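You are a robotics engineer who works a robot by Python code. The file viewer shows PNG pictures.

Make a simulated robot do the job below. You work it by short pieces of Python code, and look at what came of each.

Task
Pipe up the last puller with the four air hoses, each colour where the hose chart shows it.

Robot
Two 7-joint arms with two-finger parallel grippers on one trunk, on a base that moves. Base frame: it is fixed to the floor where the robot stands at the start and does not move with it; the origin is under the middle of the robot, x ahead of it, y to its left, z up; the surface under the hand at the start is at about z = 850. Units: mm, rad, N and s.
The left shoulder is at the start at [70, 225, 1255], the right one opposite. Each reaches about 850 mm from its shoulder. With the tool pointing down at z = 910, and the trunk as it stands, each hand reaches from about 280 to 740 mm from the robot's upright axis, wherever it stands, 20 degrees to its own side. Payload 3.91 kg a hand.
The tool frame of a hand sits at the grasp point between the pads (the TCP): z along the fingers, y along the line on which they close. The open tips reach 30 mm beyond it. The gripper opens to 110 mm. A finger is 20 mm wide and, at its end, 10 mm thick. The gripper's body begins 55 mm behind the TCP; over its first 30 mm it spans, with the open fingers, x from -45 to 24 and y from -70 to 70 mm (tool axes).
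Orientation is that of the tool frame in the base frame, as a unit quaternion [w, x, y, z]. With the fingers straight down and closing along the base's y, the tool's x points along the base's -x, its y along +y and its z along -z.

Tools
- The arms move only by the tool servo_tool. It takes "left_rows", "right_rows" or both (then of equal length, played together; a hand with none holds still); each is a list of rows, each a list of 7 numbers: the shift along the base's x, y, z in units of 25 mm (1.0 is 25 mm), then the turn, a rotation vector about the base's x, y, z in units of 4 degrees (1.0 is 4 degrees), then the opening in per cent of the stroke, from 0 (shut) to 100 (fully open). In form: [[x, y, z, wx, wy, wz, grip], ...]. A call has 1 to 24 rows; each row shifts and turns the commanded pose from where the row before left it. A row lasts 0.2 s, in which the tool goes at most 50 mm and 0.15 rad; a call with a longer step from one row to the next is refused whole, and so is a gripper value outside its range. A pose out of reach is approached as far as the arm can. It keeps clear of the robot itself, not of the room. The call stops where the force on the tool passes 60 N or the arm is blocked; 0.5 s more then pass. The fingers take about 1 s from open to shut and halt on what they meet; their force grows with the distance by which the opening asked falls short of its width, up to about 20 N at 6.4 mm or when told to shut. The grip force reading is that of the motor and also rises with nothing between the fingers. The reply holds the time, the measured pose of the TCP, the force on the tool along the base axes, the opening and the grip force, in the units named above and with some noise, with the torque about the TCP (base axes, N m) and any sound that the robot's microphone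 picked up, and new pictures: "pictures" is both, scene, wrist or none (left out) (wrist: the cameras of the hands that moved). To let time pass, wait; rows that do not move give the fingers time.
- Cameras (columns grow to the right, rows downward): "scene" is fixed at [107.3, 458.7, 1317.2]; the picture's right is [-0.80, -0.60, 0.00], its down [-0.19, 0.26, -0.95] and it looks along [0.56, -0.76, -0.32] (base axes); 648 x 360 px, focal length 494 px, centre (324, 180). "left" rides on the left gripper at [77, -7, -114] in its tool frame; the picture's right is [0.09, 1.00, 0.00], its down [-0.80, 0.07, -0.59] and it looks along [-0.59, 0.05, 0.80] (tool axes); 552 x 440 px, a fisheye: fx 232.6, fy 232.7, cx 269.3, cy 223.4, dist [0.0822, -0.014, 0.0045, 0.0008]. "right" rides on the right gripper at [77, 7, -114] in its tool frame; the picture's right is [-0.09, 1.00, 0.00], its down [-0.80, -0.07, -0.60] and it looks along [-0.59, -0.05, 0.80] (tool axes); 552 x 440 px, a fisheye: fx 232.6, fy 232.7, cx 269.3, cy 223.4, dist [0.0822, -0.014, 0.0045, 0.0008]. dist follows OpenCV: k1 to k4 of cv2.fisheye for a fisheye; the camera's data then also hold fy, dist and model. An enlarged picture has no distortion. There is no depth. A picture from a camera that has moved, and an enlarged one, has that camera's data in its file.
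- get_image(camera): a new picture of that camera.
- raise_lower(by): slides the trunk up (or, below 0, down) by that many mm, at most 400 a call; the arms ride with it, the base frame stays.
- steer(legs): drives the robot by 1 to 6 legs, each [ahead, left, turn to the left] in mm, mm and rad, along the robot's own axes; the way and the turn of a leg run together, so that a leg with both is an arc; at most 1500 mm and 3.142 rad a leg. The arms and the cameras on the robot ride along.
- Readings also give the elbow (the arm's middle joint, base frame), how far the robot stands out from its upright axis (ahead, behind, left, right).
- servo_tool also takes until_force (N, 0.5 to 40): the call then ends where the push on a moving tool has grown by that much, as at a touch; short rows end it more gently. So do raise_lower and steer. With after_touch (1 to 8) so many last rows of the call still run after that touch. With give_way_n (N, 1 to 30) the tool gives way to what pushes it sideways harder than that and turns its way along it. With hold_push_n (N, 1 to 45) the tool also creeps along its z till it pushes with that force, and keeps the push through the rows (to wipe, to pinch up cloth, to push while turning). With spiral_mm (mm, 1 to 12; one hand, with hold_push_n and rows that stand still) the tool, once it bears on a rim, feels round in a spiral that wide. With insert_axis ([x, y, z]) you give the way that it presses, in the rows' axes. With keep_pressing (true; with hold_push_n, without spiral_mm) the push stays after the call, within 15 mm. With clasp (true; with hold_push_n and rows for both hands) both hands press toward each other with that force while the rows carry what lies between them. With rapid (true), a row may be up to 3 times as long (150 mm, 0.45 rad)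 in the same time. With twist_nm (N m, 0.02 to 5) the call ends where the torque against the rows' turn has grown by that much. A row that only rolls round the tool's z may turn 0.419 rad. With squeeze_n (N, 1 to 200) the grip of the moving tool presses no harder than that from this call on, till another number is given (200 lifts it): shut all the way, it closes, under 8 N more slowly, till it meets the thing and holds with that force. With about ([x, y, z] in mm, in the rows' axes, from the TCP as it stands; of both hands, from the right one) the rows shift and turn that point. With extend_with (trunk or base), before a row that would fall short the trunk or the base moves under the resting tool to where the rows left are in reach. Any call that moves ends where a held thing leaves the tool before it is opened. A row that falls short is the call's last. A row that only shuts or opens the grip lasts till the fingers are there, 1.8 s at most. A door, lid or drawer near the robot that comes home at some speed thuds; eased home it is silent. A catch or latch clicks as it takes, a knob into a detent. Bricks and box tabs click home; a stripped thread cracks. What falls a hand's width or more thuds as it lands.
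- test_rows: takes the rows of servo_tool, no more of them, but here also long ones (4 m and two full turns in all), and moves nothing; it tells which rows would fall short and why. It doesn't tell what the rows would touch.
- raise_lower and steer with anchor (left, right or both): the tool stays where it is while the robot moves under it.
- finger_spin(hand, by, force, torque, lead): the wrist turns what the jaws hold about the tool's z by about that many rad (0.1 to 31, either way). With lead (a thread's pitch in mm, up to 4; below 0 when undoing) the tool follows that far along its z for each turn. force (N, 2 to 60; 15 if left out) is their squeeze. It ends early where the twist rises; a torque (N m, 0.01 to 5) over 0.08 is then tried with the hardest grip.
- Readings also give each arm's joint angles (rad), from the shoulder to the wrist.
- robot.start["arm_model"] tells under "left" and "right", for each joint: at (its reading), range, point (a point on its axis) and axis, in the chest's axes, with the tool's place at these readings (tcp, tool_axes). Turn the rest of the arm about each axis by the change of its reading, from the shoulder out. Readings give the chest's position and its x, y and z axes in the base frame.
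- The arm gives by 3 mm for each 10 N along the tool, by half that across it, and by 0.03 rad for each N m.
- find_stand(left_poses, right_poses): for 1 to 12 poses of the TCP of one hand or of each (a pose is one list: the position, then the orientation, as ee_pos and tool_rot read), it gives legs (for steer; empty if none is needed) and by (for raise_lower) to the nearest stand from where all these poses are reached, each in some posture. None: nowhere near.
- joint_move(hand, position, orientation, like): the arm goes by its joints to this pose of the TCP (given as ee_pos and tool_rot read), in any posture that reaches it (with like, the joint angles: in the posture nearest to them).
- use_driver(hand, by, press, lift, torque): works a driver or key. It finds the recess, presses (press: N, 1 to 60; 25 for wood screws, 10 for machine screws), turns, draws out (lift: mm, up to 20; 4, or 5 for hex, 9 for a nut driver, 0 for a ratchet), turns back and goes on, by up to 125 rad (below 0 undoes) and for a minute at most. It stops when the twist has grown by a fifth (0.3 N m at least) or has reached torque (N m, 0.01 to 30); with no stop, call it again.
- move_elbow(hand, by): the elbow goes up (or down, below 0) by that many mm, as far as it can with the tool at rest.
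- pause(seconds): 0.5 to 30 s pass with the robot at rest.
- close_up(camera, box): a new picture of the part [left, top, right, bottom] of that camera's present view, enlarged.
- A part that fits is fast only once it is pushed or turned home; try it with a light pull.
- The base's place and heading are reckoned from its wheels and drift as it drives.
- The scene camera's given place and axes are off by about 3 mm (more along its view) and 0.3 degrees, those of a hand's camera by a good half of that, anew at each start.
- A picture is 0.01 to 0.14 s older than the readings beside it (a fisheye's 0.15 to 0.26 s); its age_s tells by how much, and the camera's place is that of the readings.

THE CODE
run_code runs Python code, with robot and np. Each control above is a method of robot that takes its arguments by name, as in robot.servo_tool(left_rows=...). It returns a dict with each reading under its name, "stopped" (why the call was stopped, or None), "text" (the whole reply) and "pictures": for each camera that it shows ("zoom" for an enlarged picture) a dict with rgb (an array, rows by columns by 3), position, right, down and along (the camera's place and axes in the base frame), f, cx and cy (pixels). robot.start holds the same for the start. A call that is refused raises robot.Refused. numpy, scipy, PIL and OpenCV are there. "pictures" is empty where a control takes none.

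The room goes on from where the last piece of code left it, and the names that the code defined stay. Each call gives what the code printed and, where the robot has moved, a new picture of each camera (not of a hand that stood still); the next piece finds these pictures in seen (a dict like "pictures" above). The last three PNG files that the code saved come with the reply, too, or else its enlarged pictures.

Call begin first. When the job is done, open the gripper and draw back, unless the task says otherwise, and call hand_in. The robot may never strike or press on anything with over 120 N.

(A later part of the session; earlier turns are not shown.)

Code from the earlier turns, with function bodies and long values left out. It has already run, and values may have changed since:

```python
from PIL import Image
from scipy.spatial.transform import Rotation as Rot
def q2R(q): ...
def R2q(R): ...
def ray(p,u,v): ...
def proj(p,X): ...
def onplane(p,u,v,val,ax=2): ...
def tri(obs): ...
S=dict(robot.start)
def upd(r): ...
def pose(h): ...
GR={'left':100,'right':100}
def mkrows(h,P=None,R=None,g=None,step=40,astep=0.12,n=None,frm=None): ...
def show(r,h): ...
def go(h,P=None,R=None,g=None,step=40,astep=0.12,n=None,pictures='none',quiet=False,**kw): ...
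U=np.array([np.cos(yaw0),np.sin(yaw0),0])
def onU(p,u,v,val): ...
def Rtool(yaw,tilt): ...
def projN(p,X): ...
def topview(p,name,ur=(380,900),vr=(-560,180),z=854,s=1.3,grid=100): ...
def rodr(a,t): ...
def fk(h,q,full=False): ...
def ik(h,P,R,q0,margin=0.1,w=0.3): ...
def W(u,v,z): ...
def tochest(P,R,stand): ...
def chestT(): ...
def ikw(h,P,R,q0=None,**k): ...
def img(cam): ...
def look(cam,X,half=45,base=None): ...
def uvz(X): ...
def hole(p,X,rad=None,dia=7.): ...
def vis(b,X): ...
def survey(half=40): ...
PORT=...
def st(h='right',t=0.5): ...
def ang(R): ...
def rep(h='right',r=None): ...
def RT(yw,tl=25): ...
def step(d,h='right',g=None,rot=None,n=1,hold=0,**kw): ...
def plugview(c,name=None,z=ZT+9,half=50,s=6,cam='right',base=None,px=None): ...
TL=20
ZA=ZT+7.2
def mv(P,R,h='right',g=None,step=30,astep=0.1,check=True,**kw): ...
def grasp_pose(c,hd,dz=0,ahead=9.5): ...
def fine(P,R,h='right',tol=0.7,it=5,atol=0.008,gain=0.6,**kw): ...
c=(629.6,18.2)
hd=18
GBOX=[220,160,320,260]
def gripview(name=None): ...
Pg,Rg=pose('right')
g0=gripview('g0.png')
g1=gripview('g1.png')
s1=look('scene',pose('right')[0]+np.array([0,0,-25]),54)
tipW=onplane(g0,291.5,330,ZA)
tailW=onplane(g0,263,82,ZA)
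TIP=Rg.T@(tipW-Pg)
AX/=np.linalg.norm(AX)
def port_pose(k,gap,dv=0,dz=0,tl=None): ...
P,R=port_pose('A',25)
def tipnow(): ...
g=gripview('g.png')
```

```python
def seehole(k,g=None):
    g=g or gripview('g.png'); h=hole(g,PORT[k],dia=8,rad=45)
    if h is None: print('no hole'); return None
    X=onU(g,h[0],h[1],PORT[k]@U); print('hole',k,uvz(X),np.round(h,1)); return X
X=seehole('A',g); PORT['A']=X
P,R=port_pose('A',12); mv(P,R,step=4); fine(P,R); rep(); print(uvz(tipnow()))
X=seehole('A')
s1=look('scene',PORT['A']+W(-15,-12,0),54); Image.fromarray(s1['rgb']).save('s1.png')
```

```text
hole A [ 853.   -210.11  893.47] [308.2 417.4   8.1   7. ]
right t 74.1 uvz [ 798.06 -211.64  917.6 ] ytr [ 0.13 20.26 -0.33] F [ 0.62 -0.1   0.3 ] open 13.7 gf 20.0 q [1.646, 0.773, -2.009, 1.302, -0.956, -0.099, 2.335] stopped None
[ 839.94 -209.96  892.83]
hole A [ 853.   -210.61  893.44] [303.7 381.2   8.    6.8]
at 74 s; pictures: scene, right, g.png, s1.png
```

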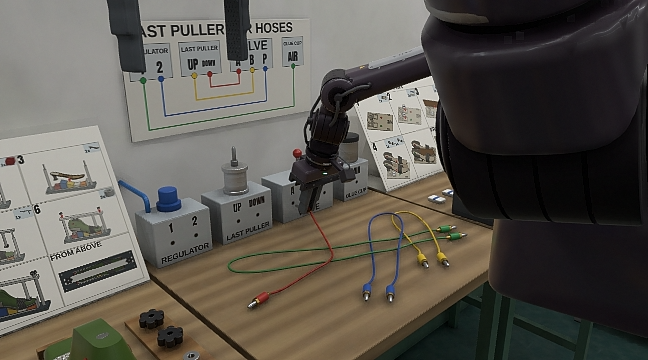

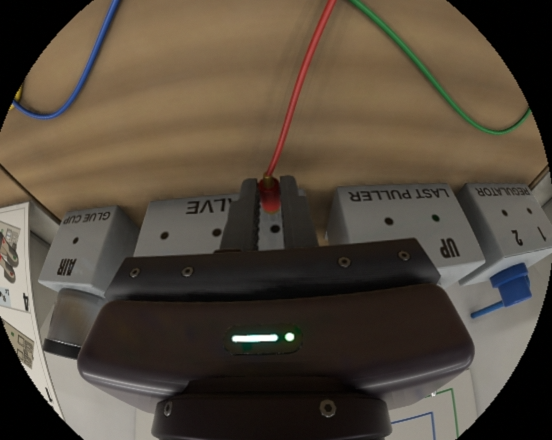

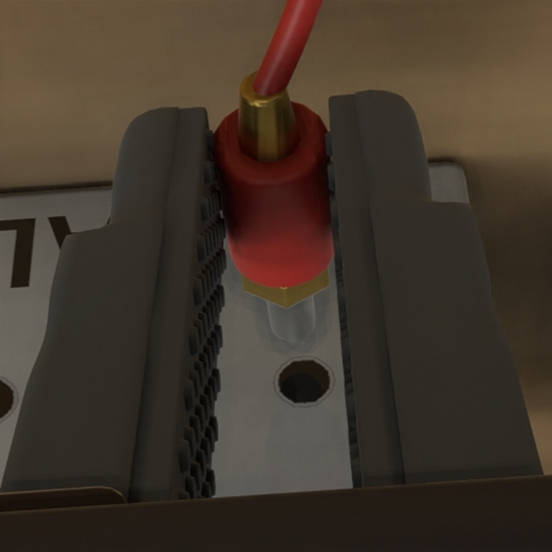

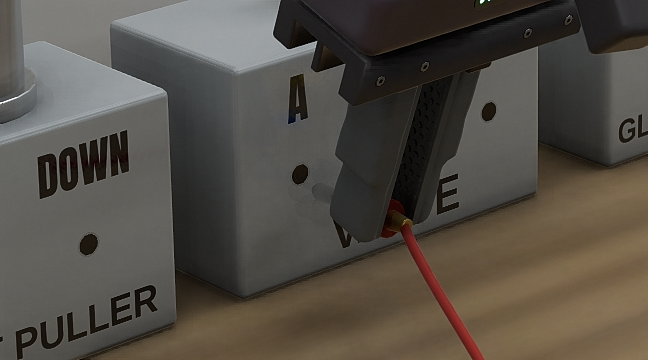

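```python
PORT['A']=X
P,R=port_pose('A',3); mv(P,R,step=2,until_force=5); fine(P,R,until_force=5); rep(); print(uvz(tipnow()-PORT['A']))
gripview('g0.png')
for i in range(5):
    step((3,0,0),n=3,hold=3,until_force=8); rep(); print('  tip',uvz(tipnow()-PORT['A']))
    if S['stopped'] or uvz(np.array(S['right_ft_force']))[0]<-6: break
gripview('g.png')
s1=look('scene',PORT['A']+W(-15,-12,0),54); Image.fromarray(s1['rgb']).save('s1.png')
```

```text
right t 79.1 uvz [ 807.42 -212.43  918.1 ] ytr [-0.13 20.1   0.17] F [-6.25 -0.83 -0.1 ] open 13.7 gf 20.5 q [1.632, 0.75, -2.0, 1.246, -0.953, -0.075, 2.316] stopped None
[-3.77 -0.11 -0.21]
right t 80.5 uvz [ 808.47 -211.44  916.1 ] ytr [-0.26 19.86  0.06] F [-12.28  -1.73   1.3 ] open 13.7 gf 20.4 q [1.628, 0.74, -1.998, 1.229, -0.956, -0.066, 2.311] stopped None
  tip [-2.81  0.74 -2.39]
at 81 s; pictures: scene, right, g0.png, g.png, s1.png
```

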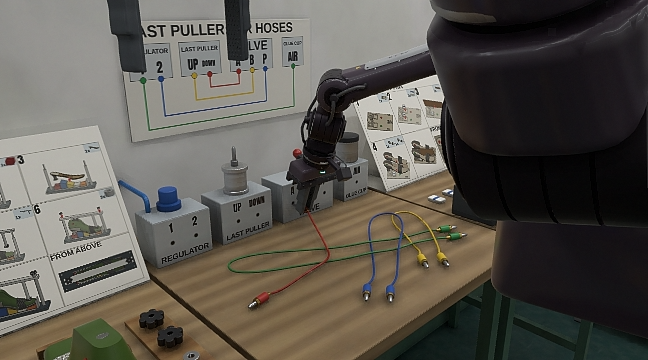

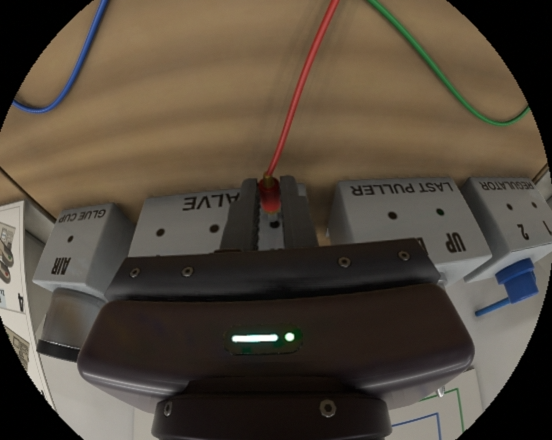

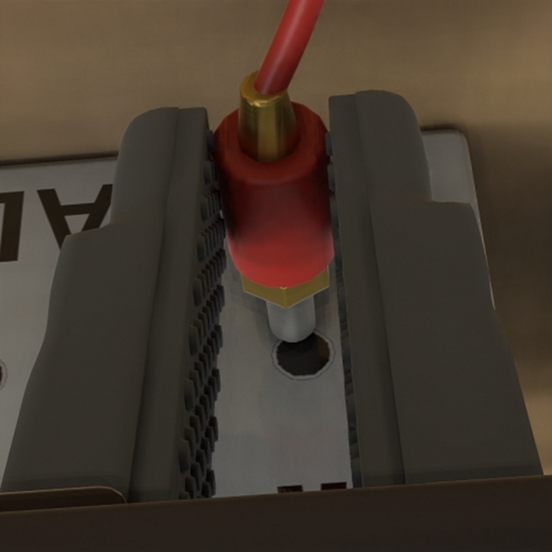

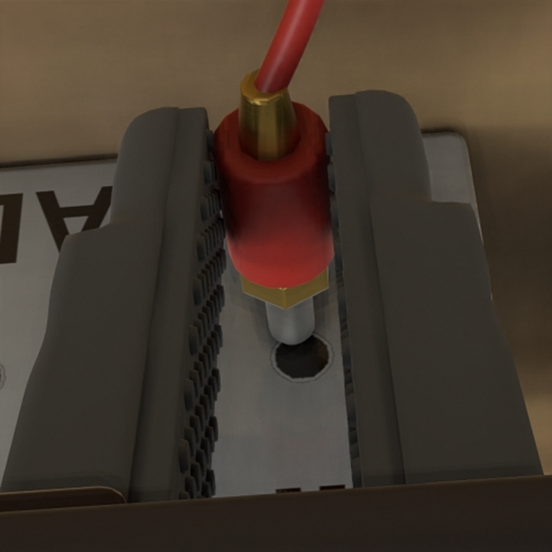

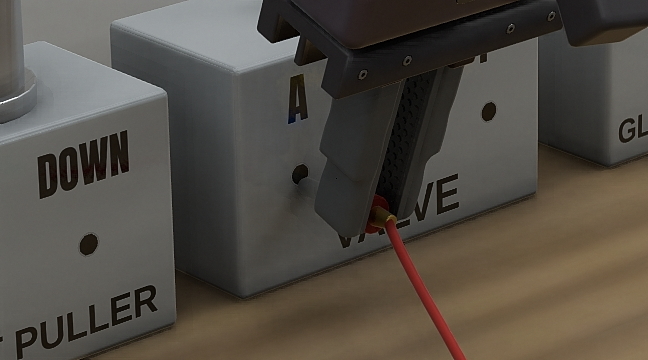

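```python
step((-7,0,0),n=2,hold=3); rep(); print('  tip',uvz(tipnow()))
for k in PORT: PORT[k]=PORT[k]+W(848.8-PORT[k]@U,0,0)
PORT['A']=PORT['A']+W(0,0,3)
X=seehole('A'); PORT['A']=X
P,R=port_pose('A',2.5); fine(P,R,until_force=4); rep(); print(uvz(tipnow()-PORT['A']))
g=gripview('g1.png');X=seehole('A',g)
print(proj(g,tipnow()))
s1=look('scene',PORT['A']+W(-15,-12,0),54); Image.fromarray(s1['rgb']).save('s1.png')
```

```text
right t 82.0 uvz [ 806.02 -211.34  917.  ] ytr [-0.13 20.8   0.23] F [ 0.1   0.62 -0.2 ] open 13.7 gf 20.2 q [1.632, 0.764, -1.993, 1.272, -0.946, -0.094, 2.323] stopped None
  tip [ 848.14 -209.61  892.64]
hole A [ 848.8  -209.79  896.8 ] [295.1 356.7   7.9   6.7]
right t 86.0 uvz [ 803.78 -211.3   921.2 ] ytr [ 0.05 20.71 -0.04] F [ 1.2  -0.51 -0.1 ] open 13.7 gf 20.4 q [1.639, 0.77, -1.988, 1.281, -0.96, -0.098, 2.316] stopped None
[-2.94  0.23 -0.03]
no hole
[285.94 328.94]
at 86 s; pictures: scene, right, g.png, g1.png, s1.png
```

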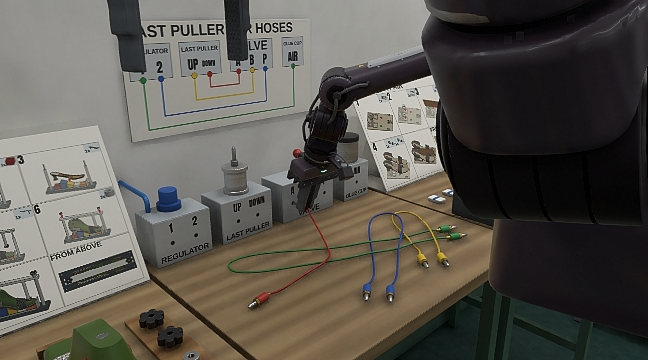

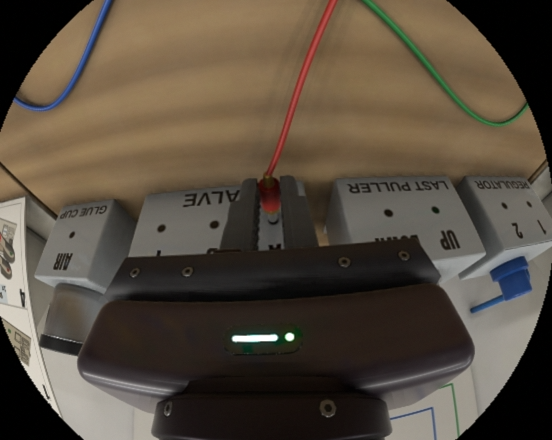

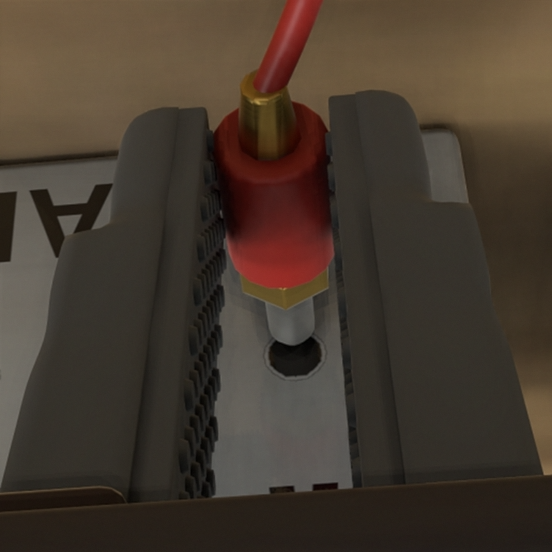

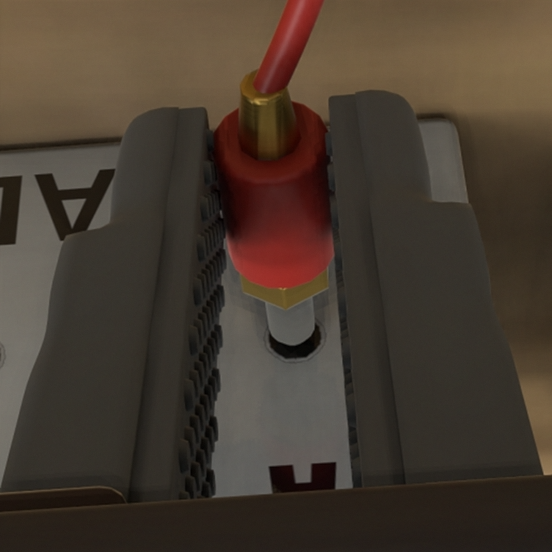

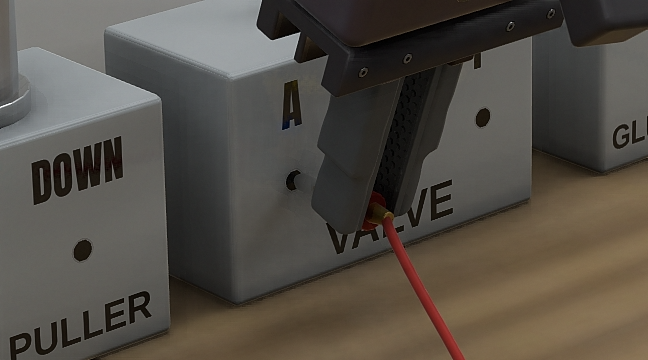

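```python
def Fu(): return uvz(np.array(S['right_ft_force']))
for i in range(7):
    step((2.5,0,0),n=3,hold=3); rep(); print('  tip',uvz(tipnow()-PORT['A']))
    if S['stopped'] or Fu()[0]<-7: break
gripview('g.png')
s1=look('scene',PORT['A']+W(-15,-12,0),54); Image.fromarray(s1['rgb']).save('s1.png')
```

```text
right t 87.3 uvz [ 806.87 -211.    920.5 ] ytr [ 0.06 20.69 -0.05] F [-0.03  0.81 -0.9 ] open 13.7 gf 19.8 q [1.635, 0.761, -1.988, 1.264, -0.958, -0.091, 2.311] stopped None
  tip [ 0.14  0.55 -0.75]
right t 88.6 uvz [ 808.37 -211.46  922.  ] ytr [ 0.06 20.69 -0.05] F [-0.48 -0.18 -0.8 ] open 13.7 gf 20.1 q [1.635, 0.757, -1.984, 1.257, -0.96, -0.087, 2.307] stopped None
  tip [1.63 0.09 0.75]
right t 89.9 uvz [ 810.47 -211.31  922.4 ] ytr [ 0.08 20.23  0.03] F [-3.44 -0.67 -1.7 ] open 13.7 gf 20.2 q [1.632, 0.745, -1.984, 1.234, -0.965, -0.077, 2.302] stopped None
  tip [3.54 0.27 0.82]
right t 91.2 uvz [ 813.63 -210.79  922.1 ] ytr [ 0.19 20.23  0.01] F [-2.86  0.74 -0.5 ] open 13.7 gf 20.1 q [1.63, 0.738, -1.983, 1.222, -0.963, -0.072, 2.295] stopped None
  tip [6.7  0.87 0.52]
right t 92.7 uvz [ 814.9 -212.3  922.3] ytr [ 0.19 20.34  0.02] F [-2.17 -0.97 -1.2 ] open 13.7 gf 19.7 q [1.628, 0.735, -1.983, 1.213, -0.963, -0.07, 2.293] stopped None
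  tip [ 8.01 -0.64  0.8 ]
right t 94.0 uvz [ 816.15 -212.5   920.8 ] ytr [ 0.21 20.33  0.13] F [-5.44  0.42  0.2 ] open 13.7 gf 20.2 q [1.625, 0.73, -1.981, 1.199, -0.962, -0.063, 2.286] stopped None
  tip [ 9.25 -0.77 -0.7 ]
right t 95.3 uvz [ 816.69 -211.5   922.7 ] ytr [ 0.31 20.1  -0.02] F [-8.58 -0.2   1.6 ] open 13.7 gf 20.0 q [1.623, 0.721, -1.981, 1.182, -0.965, -0.054, 2.281] stopped None
  tip [9.69 0.23 1.02]
at 95 s; pictures: scene, right, g.png, s1.png
```

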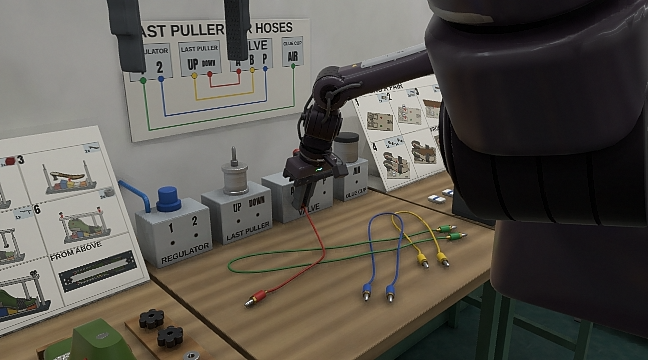

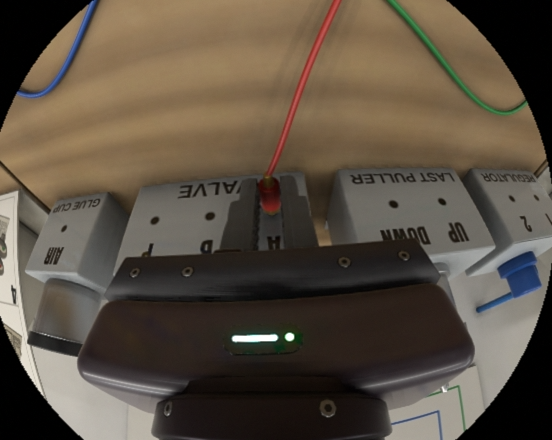

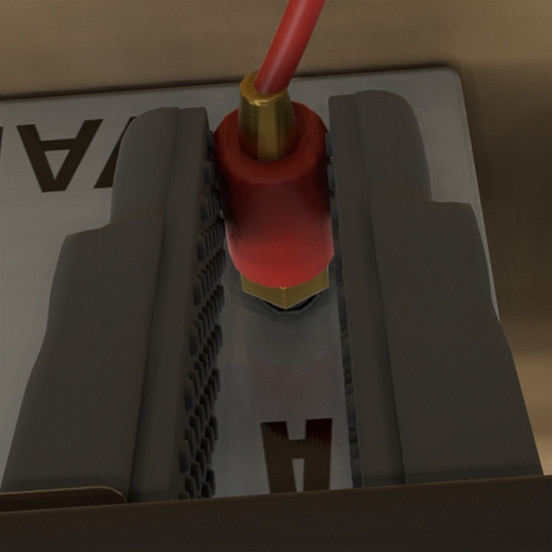

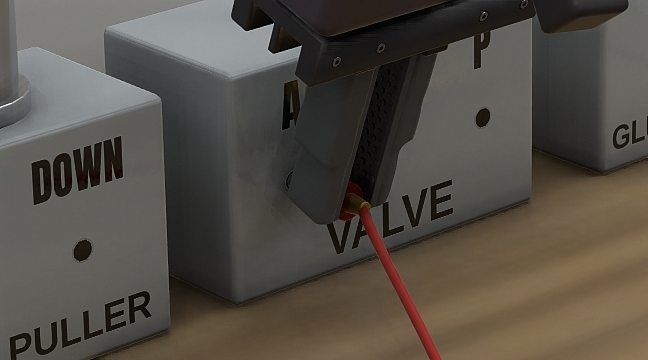

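```python
for i in range(8):
    step((2,0,0),n=2,hold=3); rep(); print('  tip',uvz(tipnow()-PORT['A']))
    if S['stopped'] or Fu()[0]<-20: break
print(S['text'])
gripview('g.png')
s1=look('scene',PORT['A']+W(-15,-12,0),54); Image.fromarray(s1['rgb']).save('s1.png')
```

```text
right t 96.4 uvz [ 819.29 -211.27  920.9 ] ytr [ 0.29 19.88 -0.15] F [-12.17   0.01   1.3 ] open 13.7 gf 20.1 q [1.62, 0.71, -1.981, 1.164, -0.969, -0.045, 2.276] stopped None
  tip [12.2   0.39 -0.94]
right t 97.5 uvz [ 821.82 -211.87  921.7 ] ytr [ 0.28 20.24 -0.12] F [-8.17  1.59  2.1 ] open 13.7 gf 19.8 q [1.618, 0.705, -1.979, 1.152, -0.965, -0.044, 2.271] stopped None
   >> heard: snap
  tip [14.88 -0.2   0.12]
right t 98.8 uvz [ 822.13 -211.92  921.7 ] ytr [ 0.31 19.98 -0.03] F [-9.81  0.5   2.4 ] open 13.7 gf 20.6 q [1.616, 0.702, -1.979, 1.145, -0.965, -0.038, 2.267] stopped None
  tip [15.08 -0.19 -0.06]
right t 99.9 uvz [ 822.38 -211.57  922.  ] ytr [ 0.28 19.66 -0.17] F [-16.29   1.05   3.6 ] open 13.7 gf 20.6 q [1.613, 0.689, -1.979, 1.122, -0.97, -0.026, 2.26] stopped None
  tip [15.19  0.08 -0.  ]
right t 101.0 uvz [ 822.66 -211.43  922.  ] ytr [ 0.31 19.29 -0.08] F [-18.84   0.53   2.9 ] open 13.7 gf 20.0 q [1.611, 0.684, -1.979, 1.112, -0.976, -0.017, 2.257] stopped None
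  tip [15.31  0.28 -0.27]
right t 102.1 uvz [ 823.79 -210.93  921.6 ] ytr [ 0.4  18.96 -0.24] F [-20.35   0.48   1.4 ] open 13.7 gf 19.7 q [1.611, 0.677, -1.977, 1.1, -0.981, -0.01, 2.253] stopped None
  tip [16.29  0.76 -0.91]
t: 102.1
left_ee_pos: [480.4, 167.2, 1297.2]
left_tool_rot: [0.0, -0.025, 1.0, 0.0]
left_ft_force: [0.8, -1.0, 0.4]
left_mean force: [0.49, 0.3, -0.11]
left_moment: [-0.03, -0.01, -0.01]
left_opening: 110.3
left_gripper_force: 0.0
left_joint angles: [2.957, 0.501, -2.346, 1.868, -1.457, 1.087, 2.505]
left_elbow: [215.5, 320.1, 1521.8]
right_ee_pos: [778.3, -342.6, 921.6]
right_tool_rot: [0.164, 0.077, 0.983, -0.015]
right_ft_force: [-20.0, 3.8, 1.4]
right_mean force: [-20.64, 4.37, 1.88]
right_moment: [0.11, 0.54, -0.02]
right_opening: 13.7
right_gripper_force: 19.7
right_joint angles: [1.611, 0.677, -1.977, 1.1, -0.981, -0.01, 2.253]
right_elbow: [438.8, -422.7, 1259.1]
right joints allow a turn about the tool's z of: [0.873, -5.585]
trunk travel left (down, up): [-753.0, 187.0]
robot x, y, heading: [101.9, -43.5, 0.048]
stands out: [685.0, 265.0, 434.0, 472.0]
chest position: [104.5, -43.1, 1257.9]
chest axes: [[0.9987, 0.0508, -0.0004], [-0.0508, 0.9987, -0.0005], [0.0003, 0.0005, 1.0]]
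at 102 s; pictures: scene, right, g.png, s1.png
```

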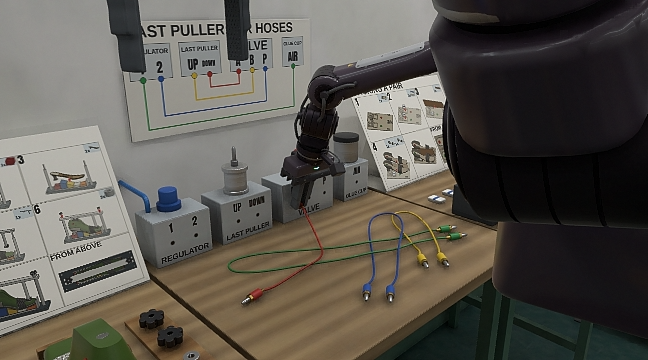

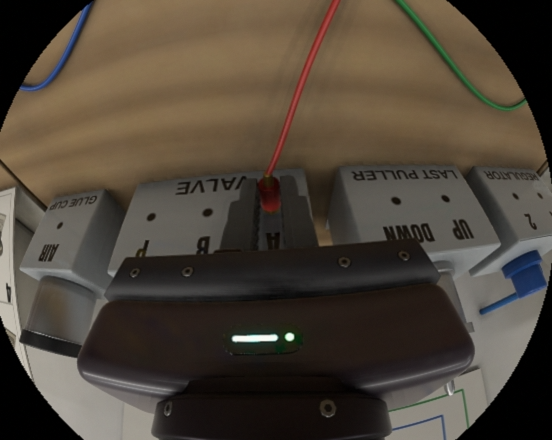

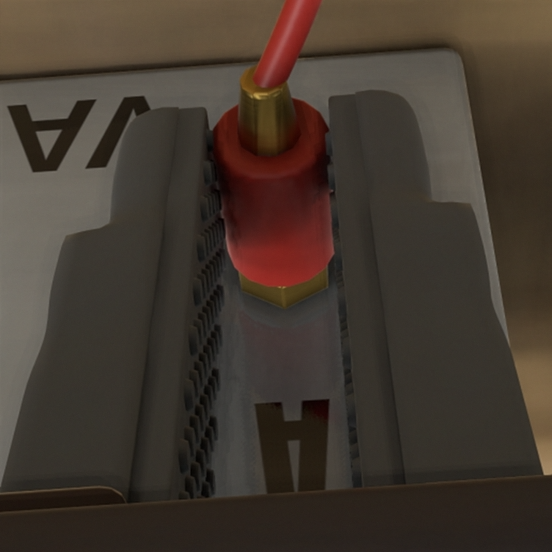

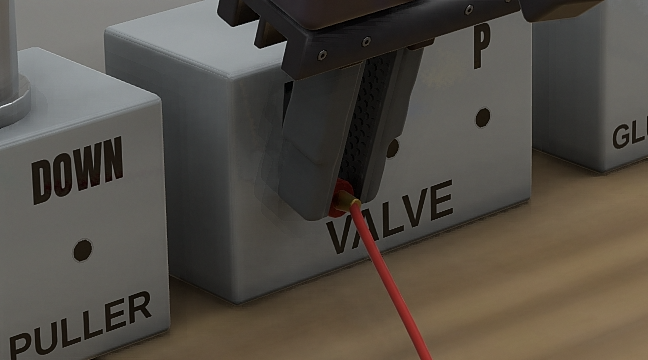

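```python
def Fm(): return uvz(np.array(S.get('right_mean force',S['right_ft_force'])))
for i in range(14):
    step((-1.5,0,0),n=1,hold=3); print('  tip',uvz(tipnow()-PORT['A']),Fm())
    if Fm()[0]>4.5: break
step((2,0,0),hold=3); rep()
step((0,0,0),g=26,hold=3); rep()
step((-15,0,25),n=4); step((-45,0,40),n=4,hold=2); rep()
s1=look('scene',PORT['A']+W(-15,-12,0),54); Image.fromarray(s1['rgb']).save('s1.png')
def overview(name='top.png'):
    zz=robot.close_up(camera='scene',box=[140,150,520,360])['pictures']['zoom']; topview(zz,name,z=857)
overview()
```

```text
tip [16.24  0.81 -0.93] [-19.34   0.28   2.5 ]
  tip [16.2   0.66 -0.78] [-15.2    1.31   2.5 ]
  tip [16.22  0.69 -0.81] [-11.93   2.06   1.78]
  tip [16.22  0.51 -0.74] [-7.47  1.25  0.95]
  tip [16.89  0.21 -1.98] [-4.55  0.77  0.55]
  tip [16.99  0.28 -1.8 ] [-1.95  1.75 -1.49]
  tip [16.9   0.29 -1.54] [ 1.31  2.49 -2.41]
  tip [16.86  0.14 -1.45] [ 4.24  2.41 -3.11]
  tip [16.77  0.12 -1.27] [ 6.58  2.58 -1.94]
right t 111.1 uvz [ 823.61 -211.67  920.  ] ytr [ 0.2  20.68  0.05] F [ 2.57  1.64 -2.3 ] open 13.7 gf 19.7 q [1.616, 0.724, -1.967, 1.18, -0.96, -0.066, 2.272] stopped None
right t 112.7 uvz [ 823.77 -212.05  920.1 ] ytr [ 0.33 20.45  0.12] F [-0.51  0.63  1.1 ] open 28.8 gf 0.1 q [1.613, 0.717, -1.965, 1.166, -0.963, -0.058, 2.269] stopped None
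right t 115.4 uvz [ 762.9  -212.29  988.2 ] ytr [ 0.21 20.44  0.14] F [ 0.51 -0.63 -0.8 ] open 28.8 gf 0.1 q [1.752, 0.918, -1.89, 1.538, -1.152, -0.148, 2.389] stopped None
at 115 s; pictures: scene, right, s1.png, top.png
```

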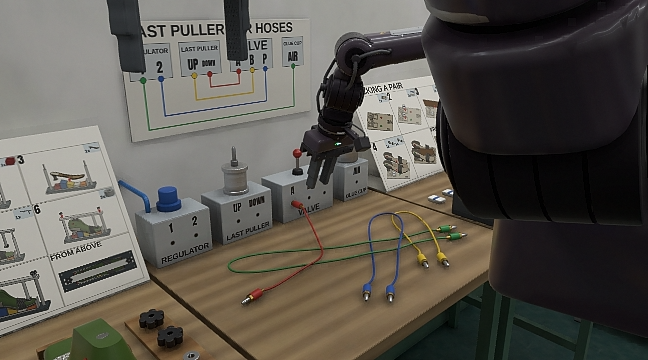

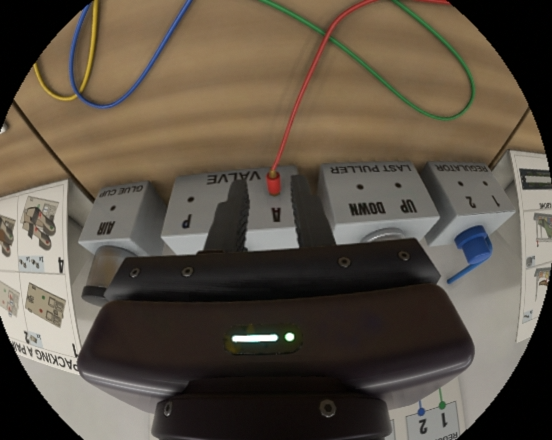

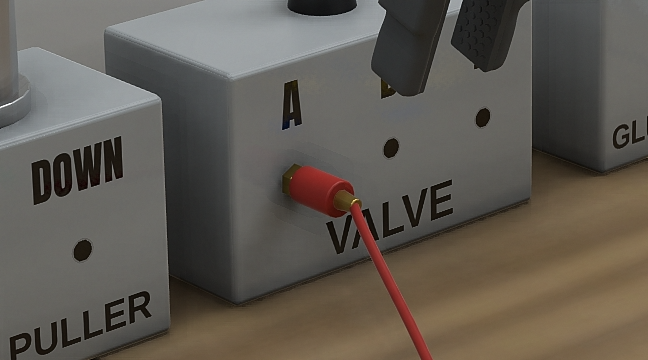

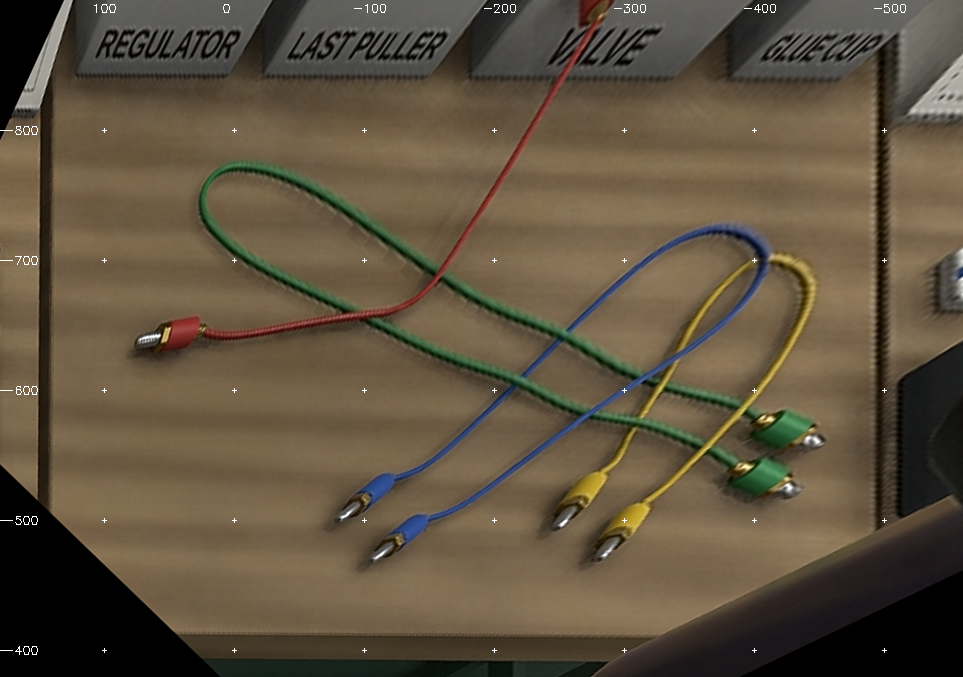

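```python
for k in PORT:
    if k!='A': PORT[k]=PORT[k]+W(0,0.3,897.2-PORT[k][2])
def travel(P,yw,tl=None,g=None,step=30,via=None,dyaw=7):
    # straight line in position, linear in yaw (deg, unwrapped from YAW[0]) and tilt
    tl=TL if tl is None else tl
    p0,R0=pose('right'); a=ang(R0); y0=a[0]+360*np.round((YAW[0]-a[0])/360); t0=a[1]
    pts=[p0]+(via or [])+[P]; L=np.r_[0,np.cumsum([np.linalg.norm(b-a_) for a_,b in zip(pts,pts[1:])])]
    n=max(1,int(np.ceil(max(L[-1]/step,abs(yw-y0)/dyaw,abs(tl-t0)/5))))
    rows=[];prev=(p0,R0)
    if g is not None: GR['right']=g
    for i in range(1,n+1):
        s=i/n; p=np.array([np.interp(s*L[-1],L,[q[j] for q in pts]) for j in range(3)]); R=RT(y0+(yw-y0)*s,t0+(tl-t0)*s)
        rows+=mkrows('right',p,R,n=1,frm=prev); prev=(p,R)
    while rows:
        ch=rows[:22]; rows=rows[22:]
        t=robot.test_rows(right_rows=ch)['text']
        if 'every row is in reach' not in t: print('NOT MOVED:',t); raise RuntimeError('reach')
        if not rows: ch=ch+[[0,0,0,0,0,0,GR['right']]]*2
        r=upd(robot.servo_tool(right_rows=ch,pictures='none'))
        a=ang(pose('right')[1]); 
        if r['stopped'] or 'out of reach' in r['text']: rep(); raise RuntimeError('stopped')
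        YAW[0]=y0+(yw-y0)*(1-len(rows)/n)
    YAW[0]=yw
YAW=[0]
def hover(c,hd,dz=32,via=None,g=28):
    P,R=grasp_pose(c,hd,dz+35); travel(P,hd,via=via,g=g)
    P,R=grasp_pose(c,hd,dz); travel(P,hd,step=15); st(); rep()
    zr,_=plugview(c,'r.png',z=ZA,half=40,s=8); return zr
zr=hover((640,50),102)
```

```text
right t 121.4 uvz [641.27  39.43 915.1 ] ytr [101.86  20.12  -0.03] F [ 0.46 -0.33 -0.4 ] open 30.9 gf 0.1 q [1.66, 0.449, -2.018, 1.475, -0.857, 0.284, 1.103] stopped None
at 121 s; pictures: scene, right, r.png
```

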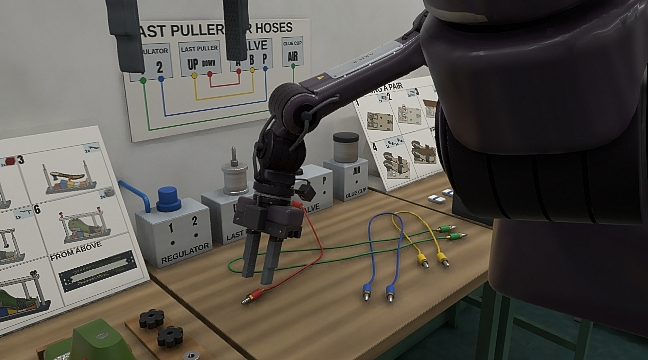

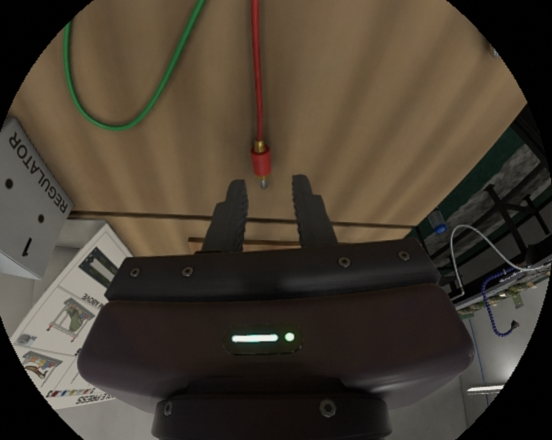

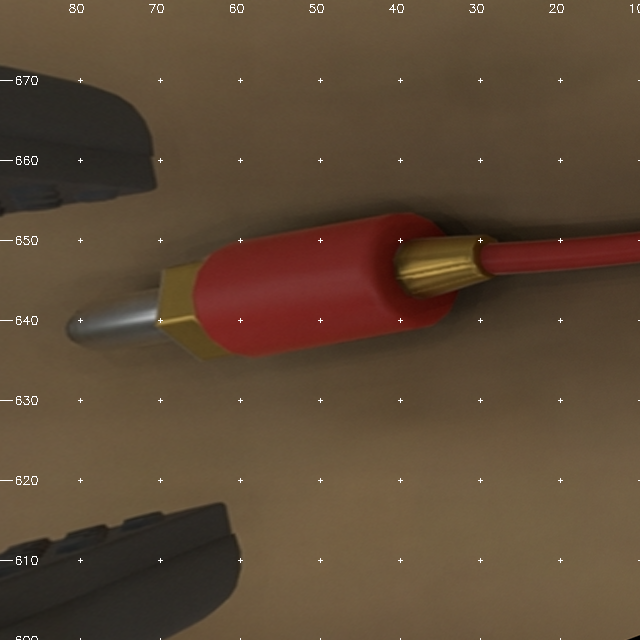

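```python
def pick(c,hd,lift=34,zoff=0.):
    global Pg,Rg,g0,g1
    P,R=grasp_pose(c,hd,18+zoff); travel(P,hd,step=10); fine(P,R,tol=1.0,it=2)
    P,R=grasp_pose(c,hd,5+zoff); mv(P,R,step=5,until_force=5); fine(P,R,it=3,until_force=5)
    P,R=grasp_pose(c,hd,0.3+zoff); fine(P,R,until_force=4); rep(); print('err',uvz(pose('right')[0]-P))
    if S['right_ft_force'][2]>2.5: step((0,0,1),hold=2); rep()
    gripview('gpre.png')
    step((0,0,0),g=0,hold=3); rep()
    Pg,Rg=pose('right'); g0=gripview('g0.png')
    if lift: step((0,0,lift),n=4,hold=2); rep(); g1=gripview('g1.png')
pick((644.5,47.7),100)
```

```text
right t 130.5 uvz [645.69  38.43 883.  ] ytr [99.62 19.95 -0.12] F [-0.66  0.9   0.3 ] open 30.9 gf 0.0 q [1.611, 0.428, -2.051, 1.431, -0.799, 0.255, 1.121] stopped None
err [-0.46  0.09 -0.3 ]
right t 132.1 uvz [645.26  37.35 885.  ] ytr [99.62 19.79 -0.12] F [-0.69 -0.11  1.1 ] open 14.1 gf 19.9 q [1.611, 0.426, -2.051, 1.429, -0.801, 0.255, 1.121] stopped None
right t 133.5 uvz [644.62  39.37 918.3 ] ytr [99.62 19.95 -0.12] F [-0.36 -0.26 -0.9 ] open 14.1 gf 19.9 q [1.67, 0.454, -2.014, 1.482, -0.86, 0.274, 1.143] stopped None
at 134 s; pictures: scene, right, gpre.png, g0.png, g1.png
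```

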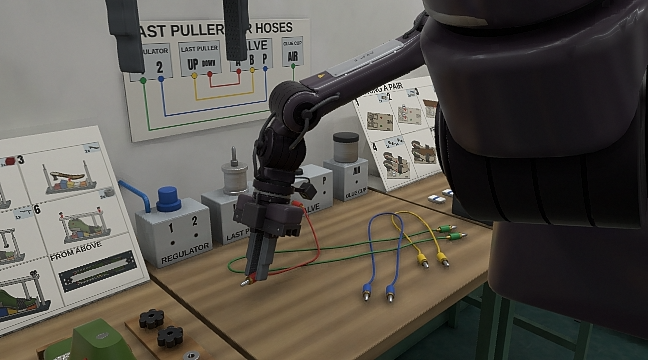

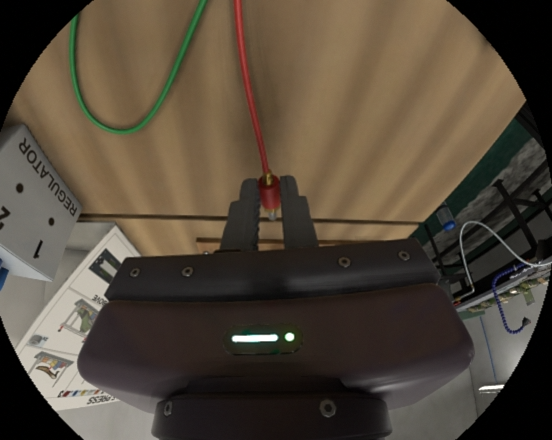

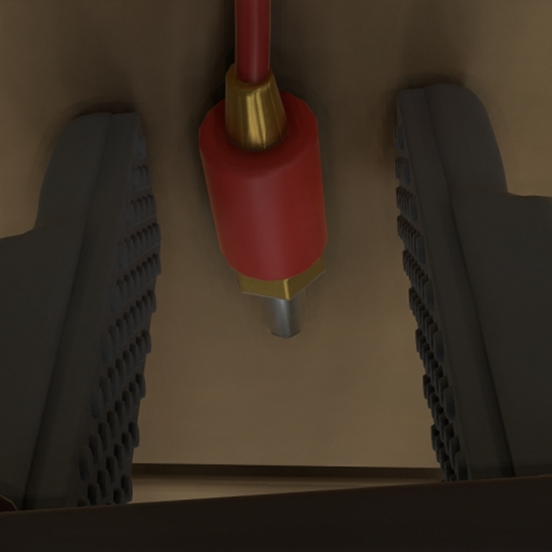

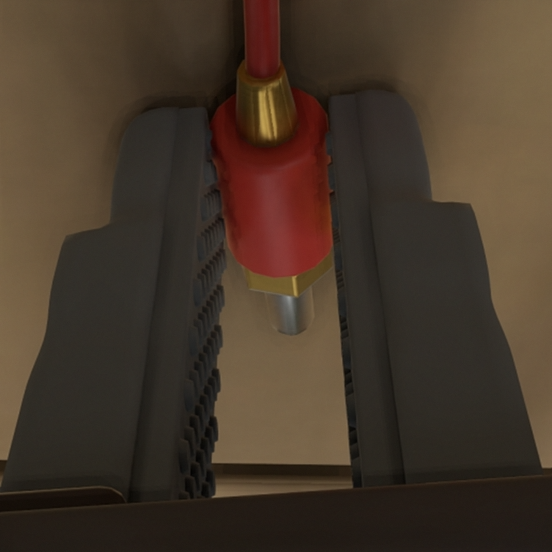

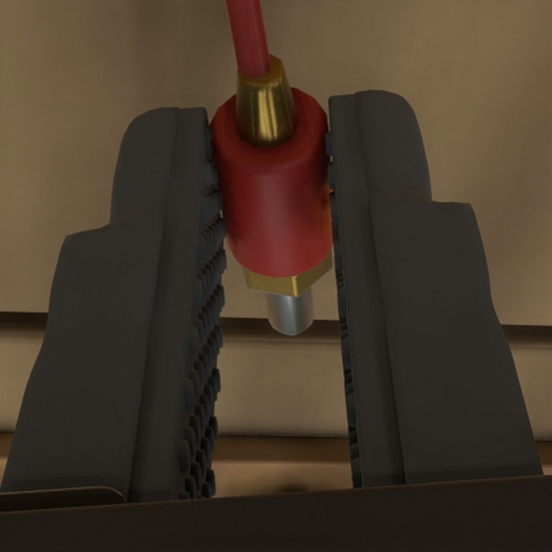

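```python
def settip(tp,tl):
    global TIP,AX
    tipW=onplane(g0,*tp,ZA); tailW=onplane(g0,*tl,ZA)
    TIP=Rg.T@(tipW-Pg); AX=Rg.T@(tipW-tailW); L=np.linalg.norm(AX); AX/=L
    print('TIP',TIP,'AX',AX,'len',L,'tilt',np.degrees(np.arctan2(AX[2],-AX[0])))
def lineup(k,via=None):
    P,R=port_pose(k,45,dz=8); travel(P,0,tl=ang(R)[1],via=via,step=20)
    P,R=port_pose(k,14); mv(P,R,step=6,until_force=5); fine(P,R,it=3,until_force=4); st(); rep()
    print('tip-port',uvz(tipnow()-PORT[k]))
    g=gripview('g.png'); X=seehole(k,g)
    if X is not None:
        print(' hole-port',uvz(X-PORT[k]))
    return X
settip((290.5,323),(262,70))
X=lineup('DOWN',via=[W(700,-50,945)])
s1=look('scene',PORT['DOWN']+W(-15,-12,0),54); Image.fromarray(s1['rgb']).save('s1.png')
```

```text
TIP [-29.27   0.05  38.48] AX [-0.94 -0.01  0.34] len 50.532219991482286 tilt 19.791185785105956
right t 141.8 uvz [ 794.97 -109.68  922.7 ] ytr [-0.03 19.76  0.01] F [-0.23 -1.05 -0.1 ] open 14.1 gf 19.7 q [1.557, 0.553, -1.85, 1.199, -1.075, -0.175, 2.438] stopped None
tip-port [-13.28   0.05  -0.82]
hole DOWN [ 848.8  -111.16  897.24] [291.3 367.3   7.9   6.4]
 hole-port [ 0.   -1.46  0.04]
at 142 s; pictures: scene, right, g.png, s1.png
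```

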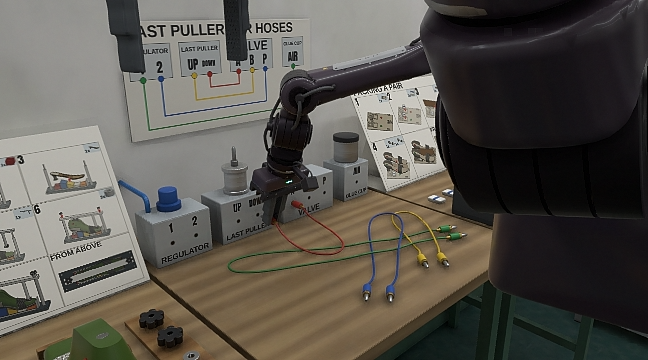

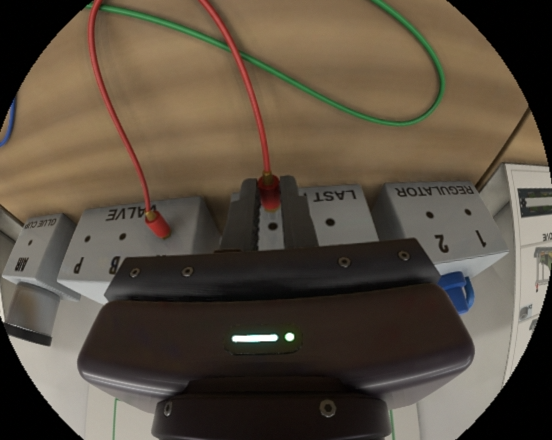

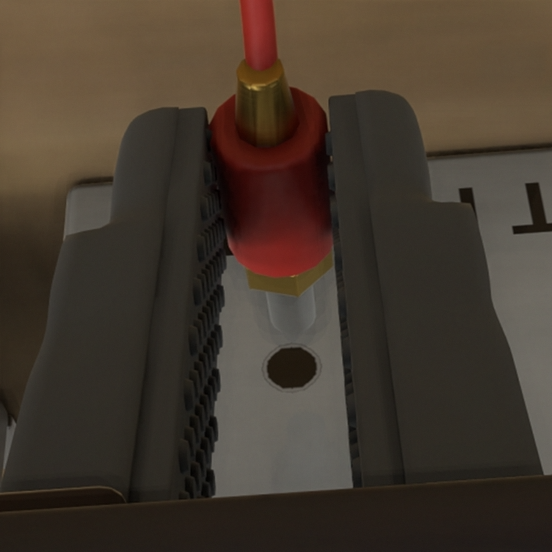

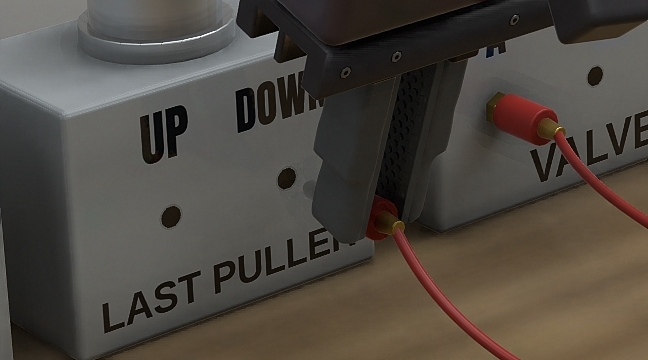

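```python
TIPPX=(290.5,323); DT=np.linalg.norm(onplane(g0,*TIPPX,ZA)-g0['position']); print(DT)
def reloffset(k,g=None,hp=None):
    g=g or gripview('g.png'); h=hp or hole(g,PORT[k],dia=8,rad=48)
    if h is None: print('no hole'); return None
    o,d=ray(g,*TIPPX); t=o+d*DT; gap=(PORT[k]-tipnow())@U
    X=onU(g,h[0],h[1],t@U+gap); off=uvz(X-t); print('hole px',np.round(h,1),'hole-tip',off)
    PORT[k]=tipnow()+W(*off); return off
def feed(k,fmax=17):
    P,R=port_pose(k,4); mv(P,R,step=3,until_force=4); fine(P,R,it=3,until_force=4); print('tip',uvz(tipnow()-PORT[k]),Fm())
    gripview('g0.png'); return push(k,fmax)
def push(k,fmax=17):
    snapped=False
    for i in range(24):
        e=uvz(tipnow()-PORT[k]); c=-0.3*e*(e[0]<2)
        step((2,c[1],c[2]),n=2,hold=3); e=uvz(tipnow()-PORT[k]); F=Fm()
        hs=[l for l in S['text'].split('\n') if 'heard' in l]; print('  tip',e,F,hs)
        if any('snap' in l or 'click' in l for l in hs): snapped=True
        if S['stopped']: break
        if snapped and F[0]<-9: break
        if e[0]<5 and F[0]<-6.5: print('on the rim?'); break
        if F[0]<-fmax: break
    return snapped
def release(k):
    for i in range(14):
        step((-1.5,0,0),n=1,hold=3); e=uvz(tipnow()-PORT[k])
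        if Fm()[0]>4.5: break
        if e[0]<10: print('came out'); raise RuntimeError
    print('pull test',e,Fm())
    step((2,0,0),hold=3)
    step((0,0,0),g=26,hold=3); rep()
    step((-15,0,25),n=4); step((-45,0,40),n=4,hold=2); rep()
    s1=look('scene',PORT[k]+W(-15,-12,0),54); Image.fromarray(s1['rgb']).save('s1.png')
reloffset('DOWN')
ok=feed('DOWN'); print(ok)
gripview('g.png')
if ok: release('DOWN'); overview()
```

```text
183.83743953365854
hole px [291.3 367.3   7.9   6.4] hole-tip [13.28 -0.8  -0.87]
tip [-4.97  0.25  0.17] [-0.16  0.04  0.08]
  tip [-3.92 -1.2  -0.13] [-0.27  0.1  -0.15] []
  tip [-0.9  -1.72  0.87] [-0.03 -0.36 -0.13] []
  tip [ 1.18 -1.37  0.34] [-0.22  0.02 -0.03] []
  tip [ 2.99 -1.28 -1.26] [-0.07 -0.03  0.04] []
  tip [ 5.5  -1.1   0.13] [-0.99  0.13  1.29] []
  tip [ 5.91  0.16 -0.73] [-2.53  0.73  0.37] []
  tip [ 6.88 -0.19 -0.33] [-3.87  1.43  0.39] []
  tip [ 9.41 -0.92  0.78] [-2.86  0.7   0.5 ] []
  tip [10.51 -0.77 -0.13] [-4.71  1.1   0.68] []
  tip [12.44 -1.12  0.3 ] [-6.77  0.89  1.32] []
  tip [12.95 -1.16 -0.27] [-9.7   0.16  1.7 ] []
  tip [16.61 -1.41  0.61] [-9.51  0.69  2.37] []
  tip [18.19 -0.93 -0.08] [-9.12  1.12  1.78] ['heard: snap']
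True
pull test [18.21 -1.08  0.18] [ 6.8   1.49 -2.55]
right t 166.9 uvz [ 823.96 -110.86  922.4 ] ytr [-0.01 19.97  0.14] F [-0.18 -0.13 -0.7 ] open 28.7 gf 0.1 q [1.552, 0.485, -1.857, 1.037, -1.056, -0.115, 2.36] stopped None
right t 170.2 uvz [ 765.12 -109.96  987.6 ] ytr [-0.01 19.97  0.14] F [ 0.08  0.11 -0.4 ] open 28.7 gf 0.1 q [1.689, 0.651, -1.813, 1.428, -1.22, -0.175, 2.553] stopped None
at 170 s; pictures: scene, right, g.png, s1.png, top.png
```

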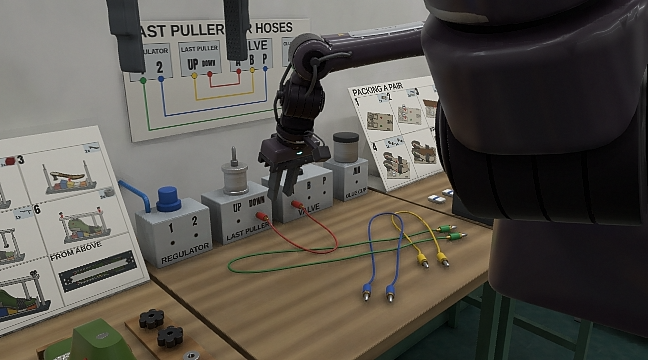

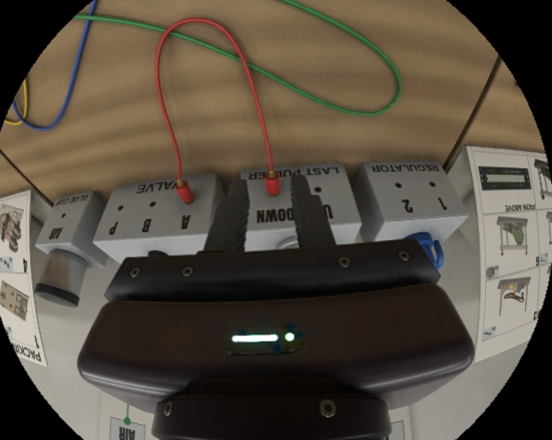

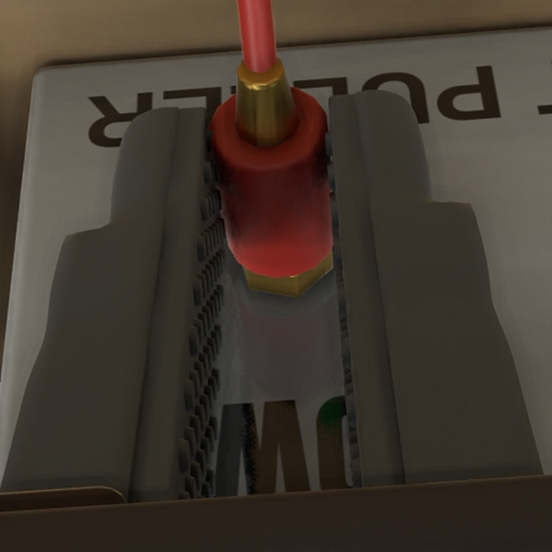

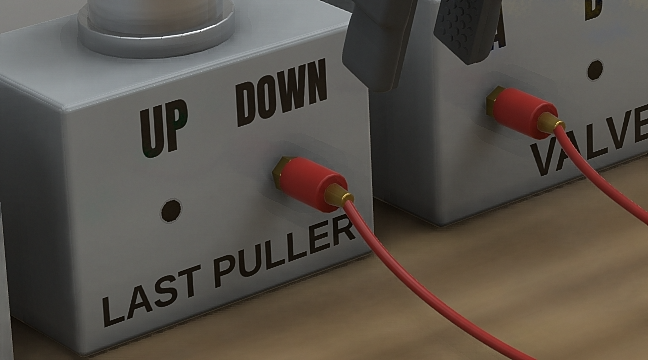

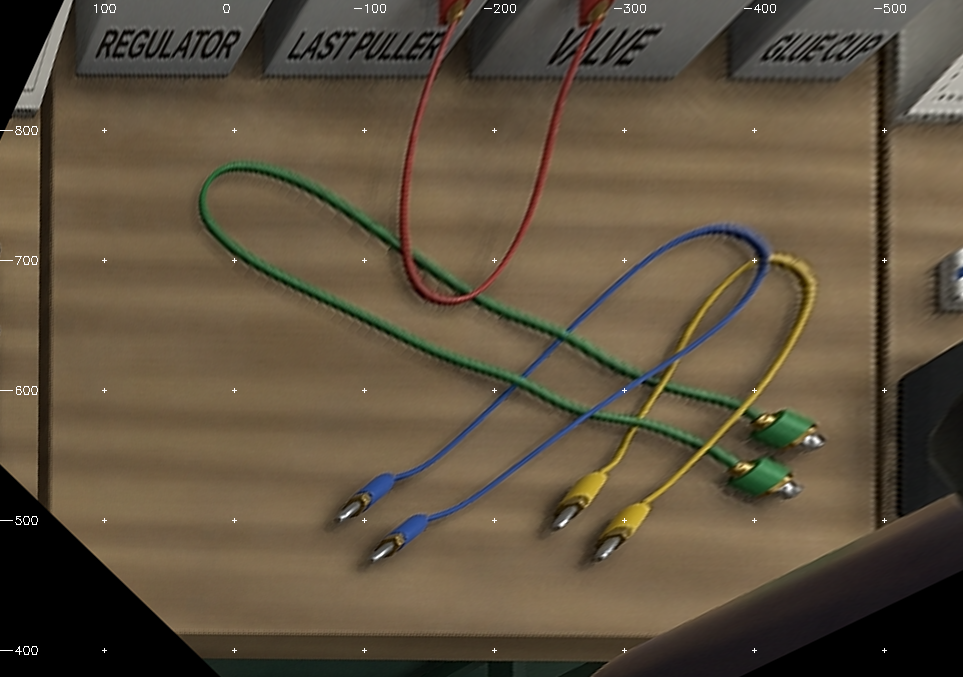

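```python
for k in ['1','2','UP','B','P','AIR']: PORT[k]=PORT[k]+W(850-PORT[k]@U,-0.3,896-PORT[k][2])
zr=hover((491,-122),128,via=[W(620,-130,990)])
```

```text
right t 176.4 uvz [ 498.75 -130.83  913.8 ] ytr [127.81  20.05  -0.12] F [-0.15  1.5  -0.5 ] open 31.2 gf 0.1 q [1.705, 1.068, -2.059, 2.094, -1.031, 0.173, 0.543] stopped None
at 176 s; pictures: scene, right, r.png
```

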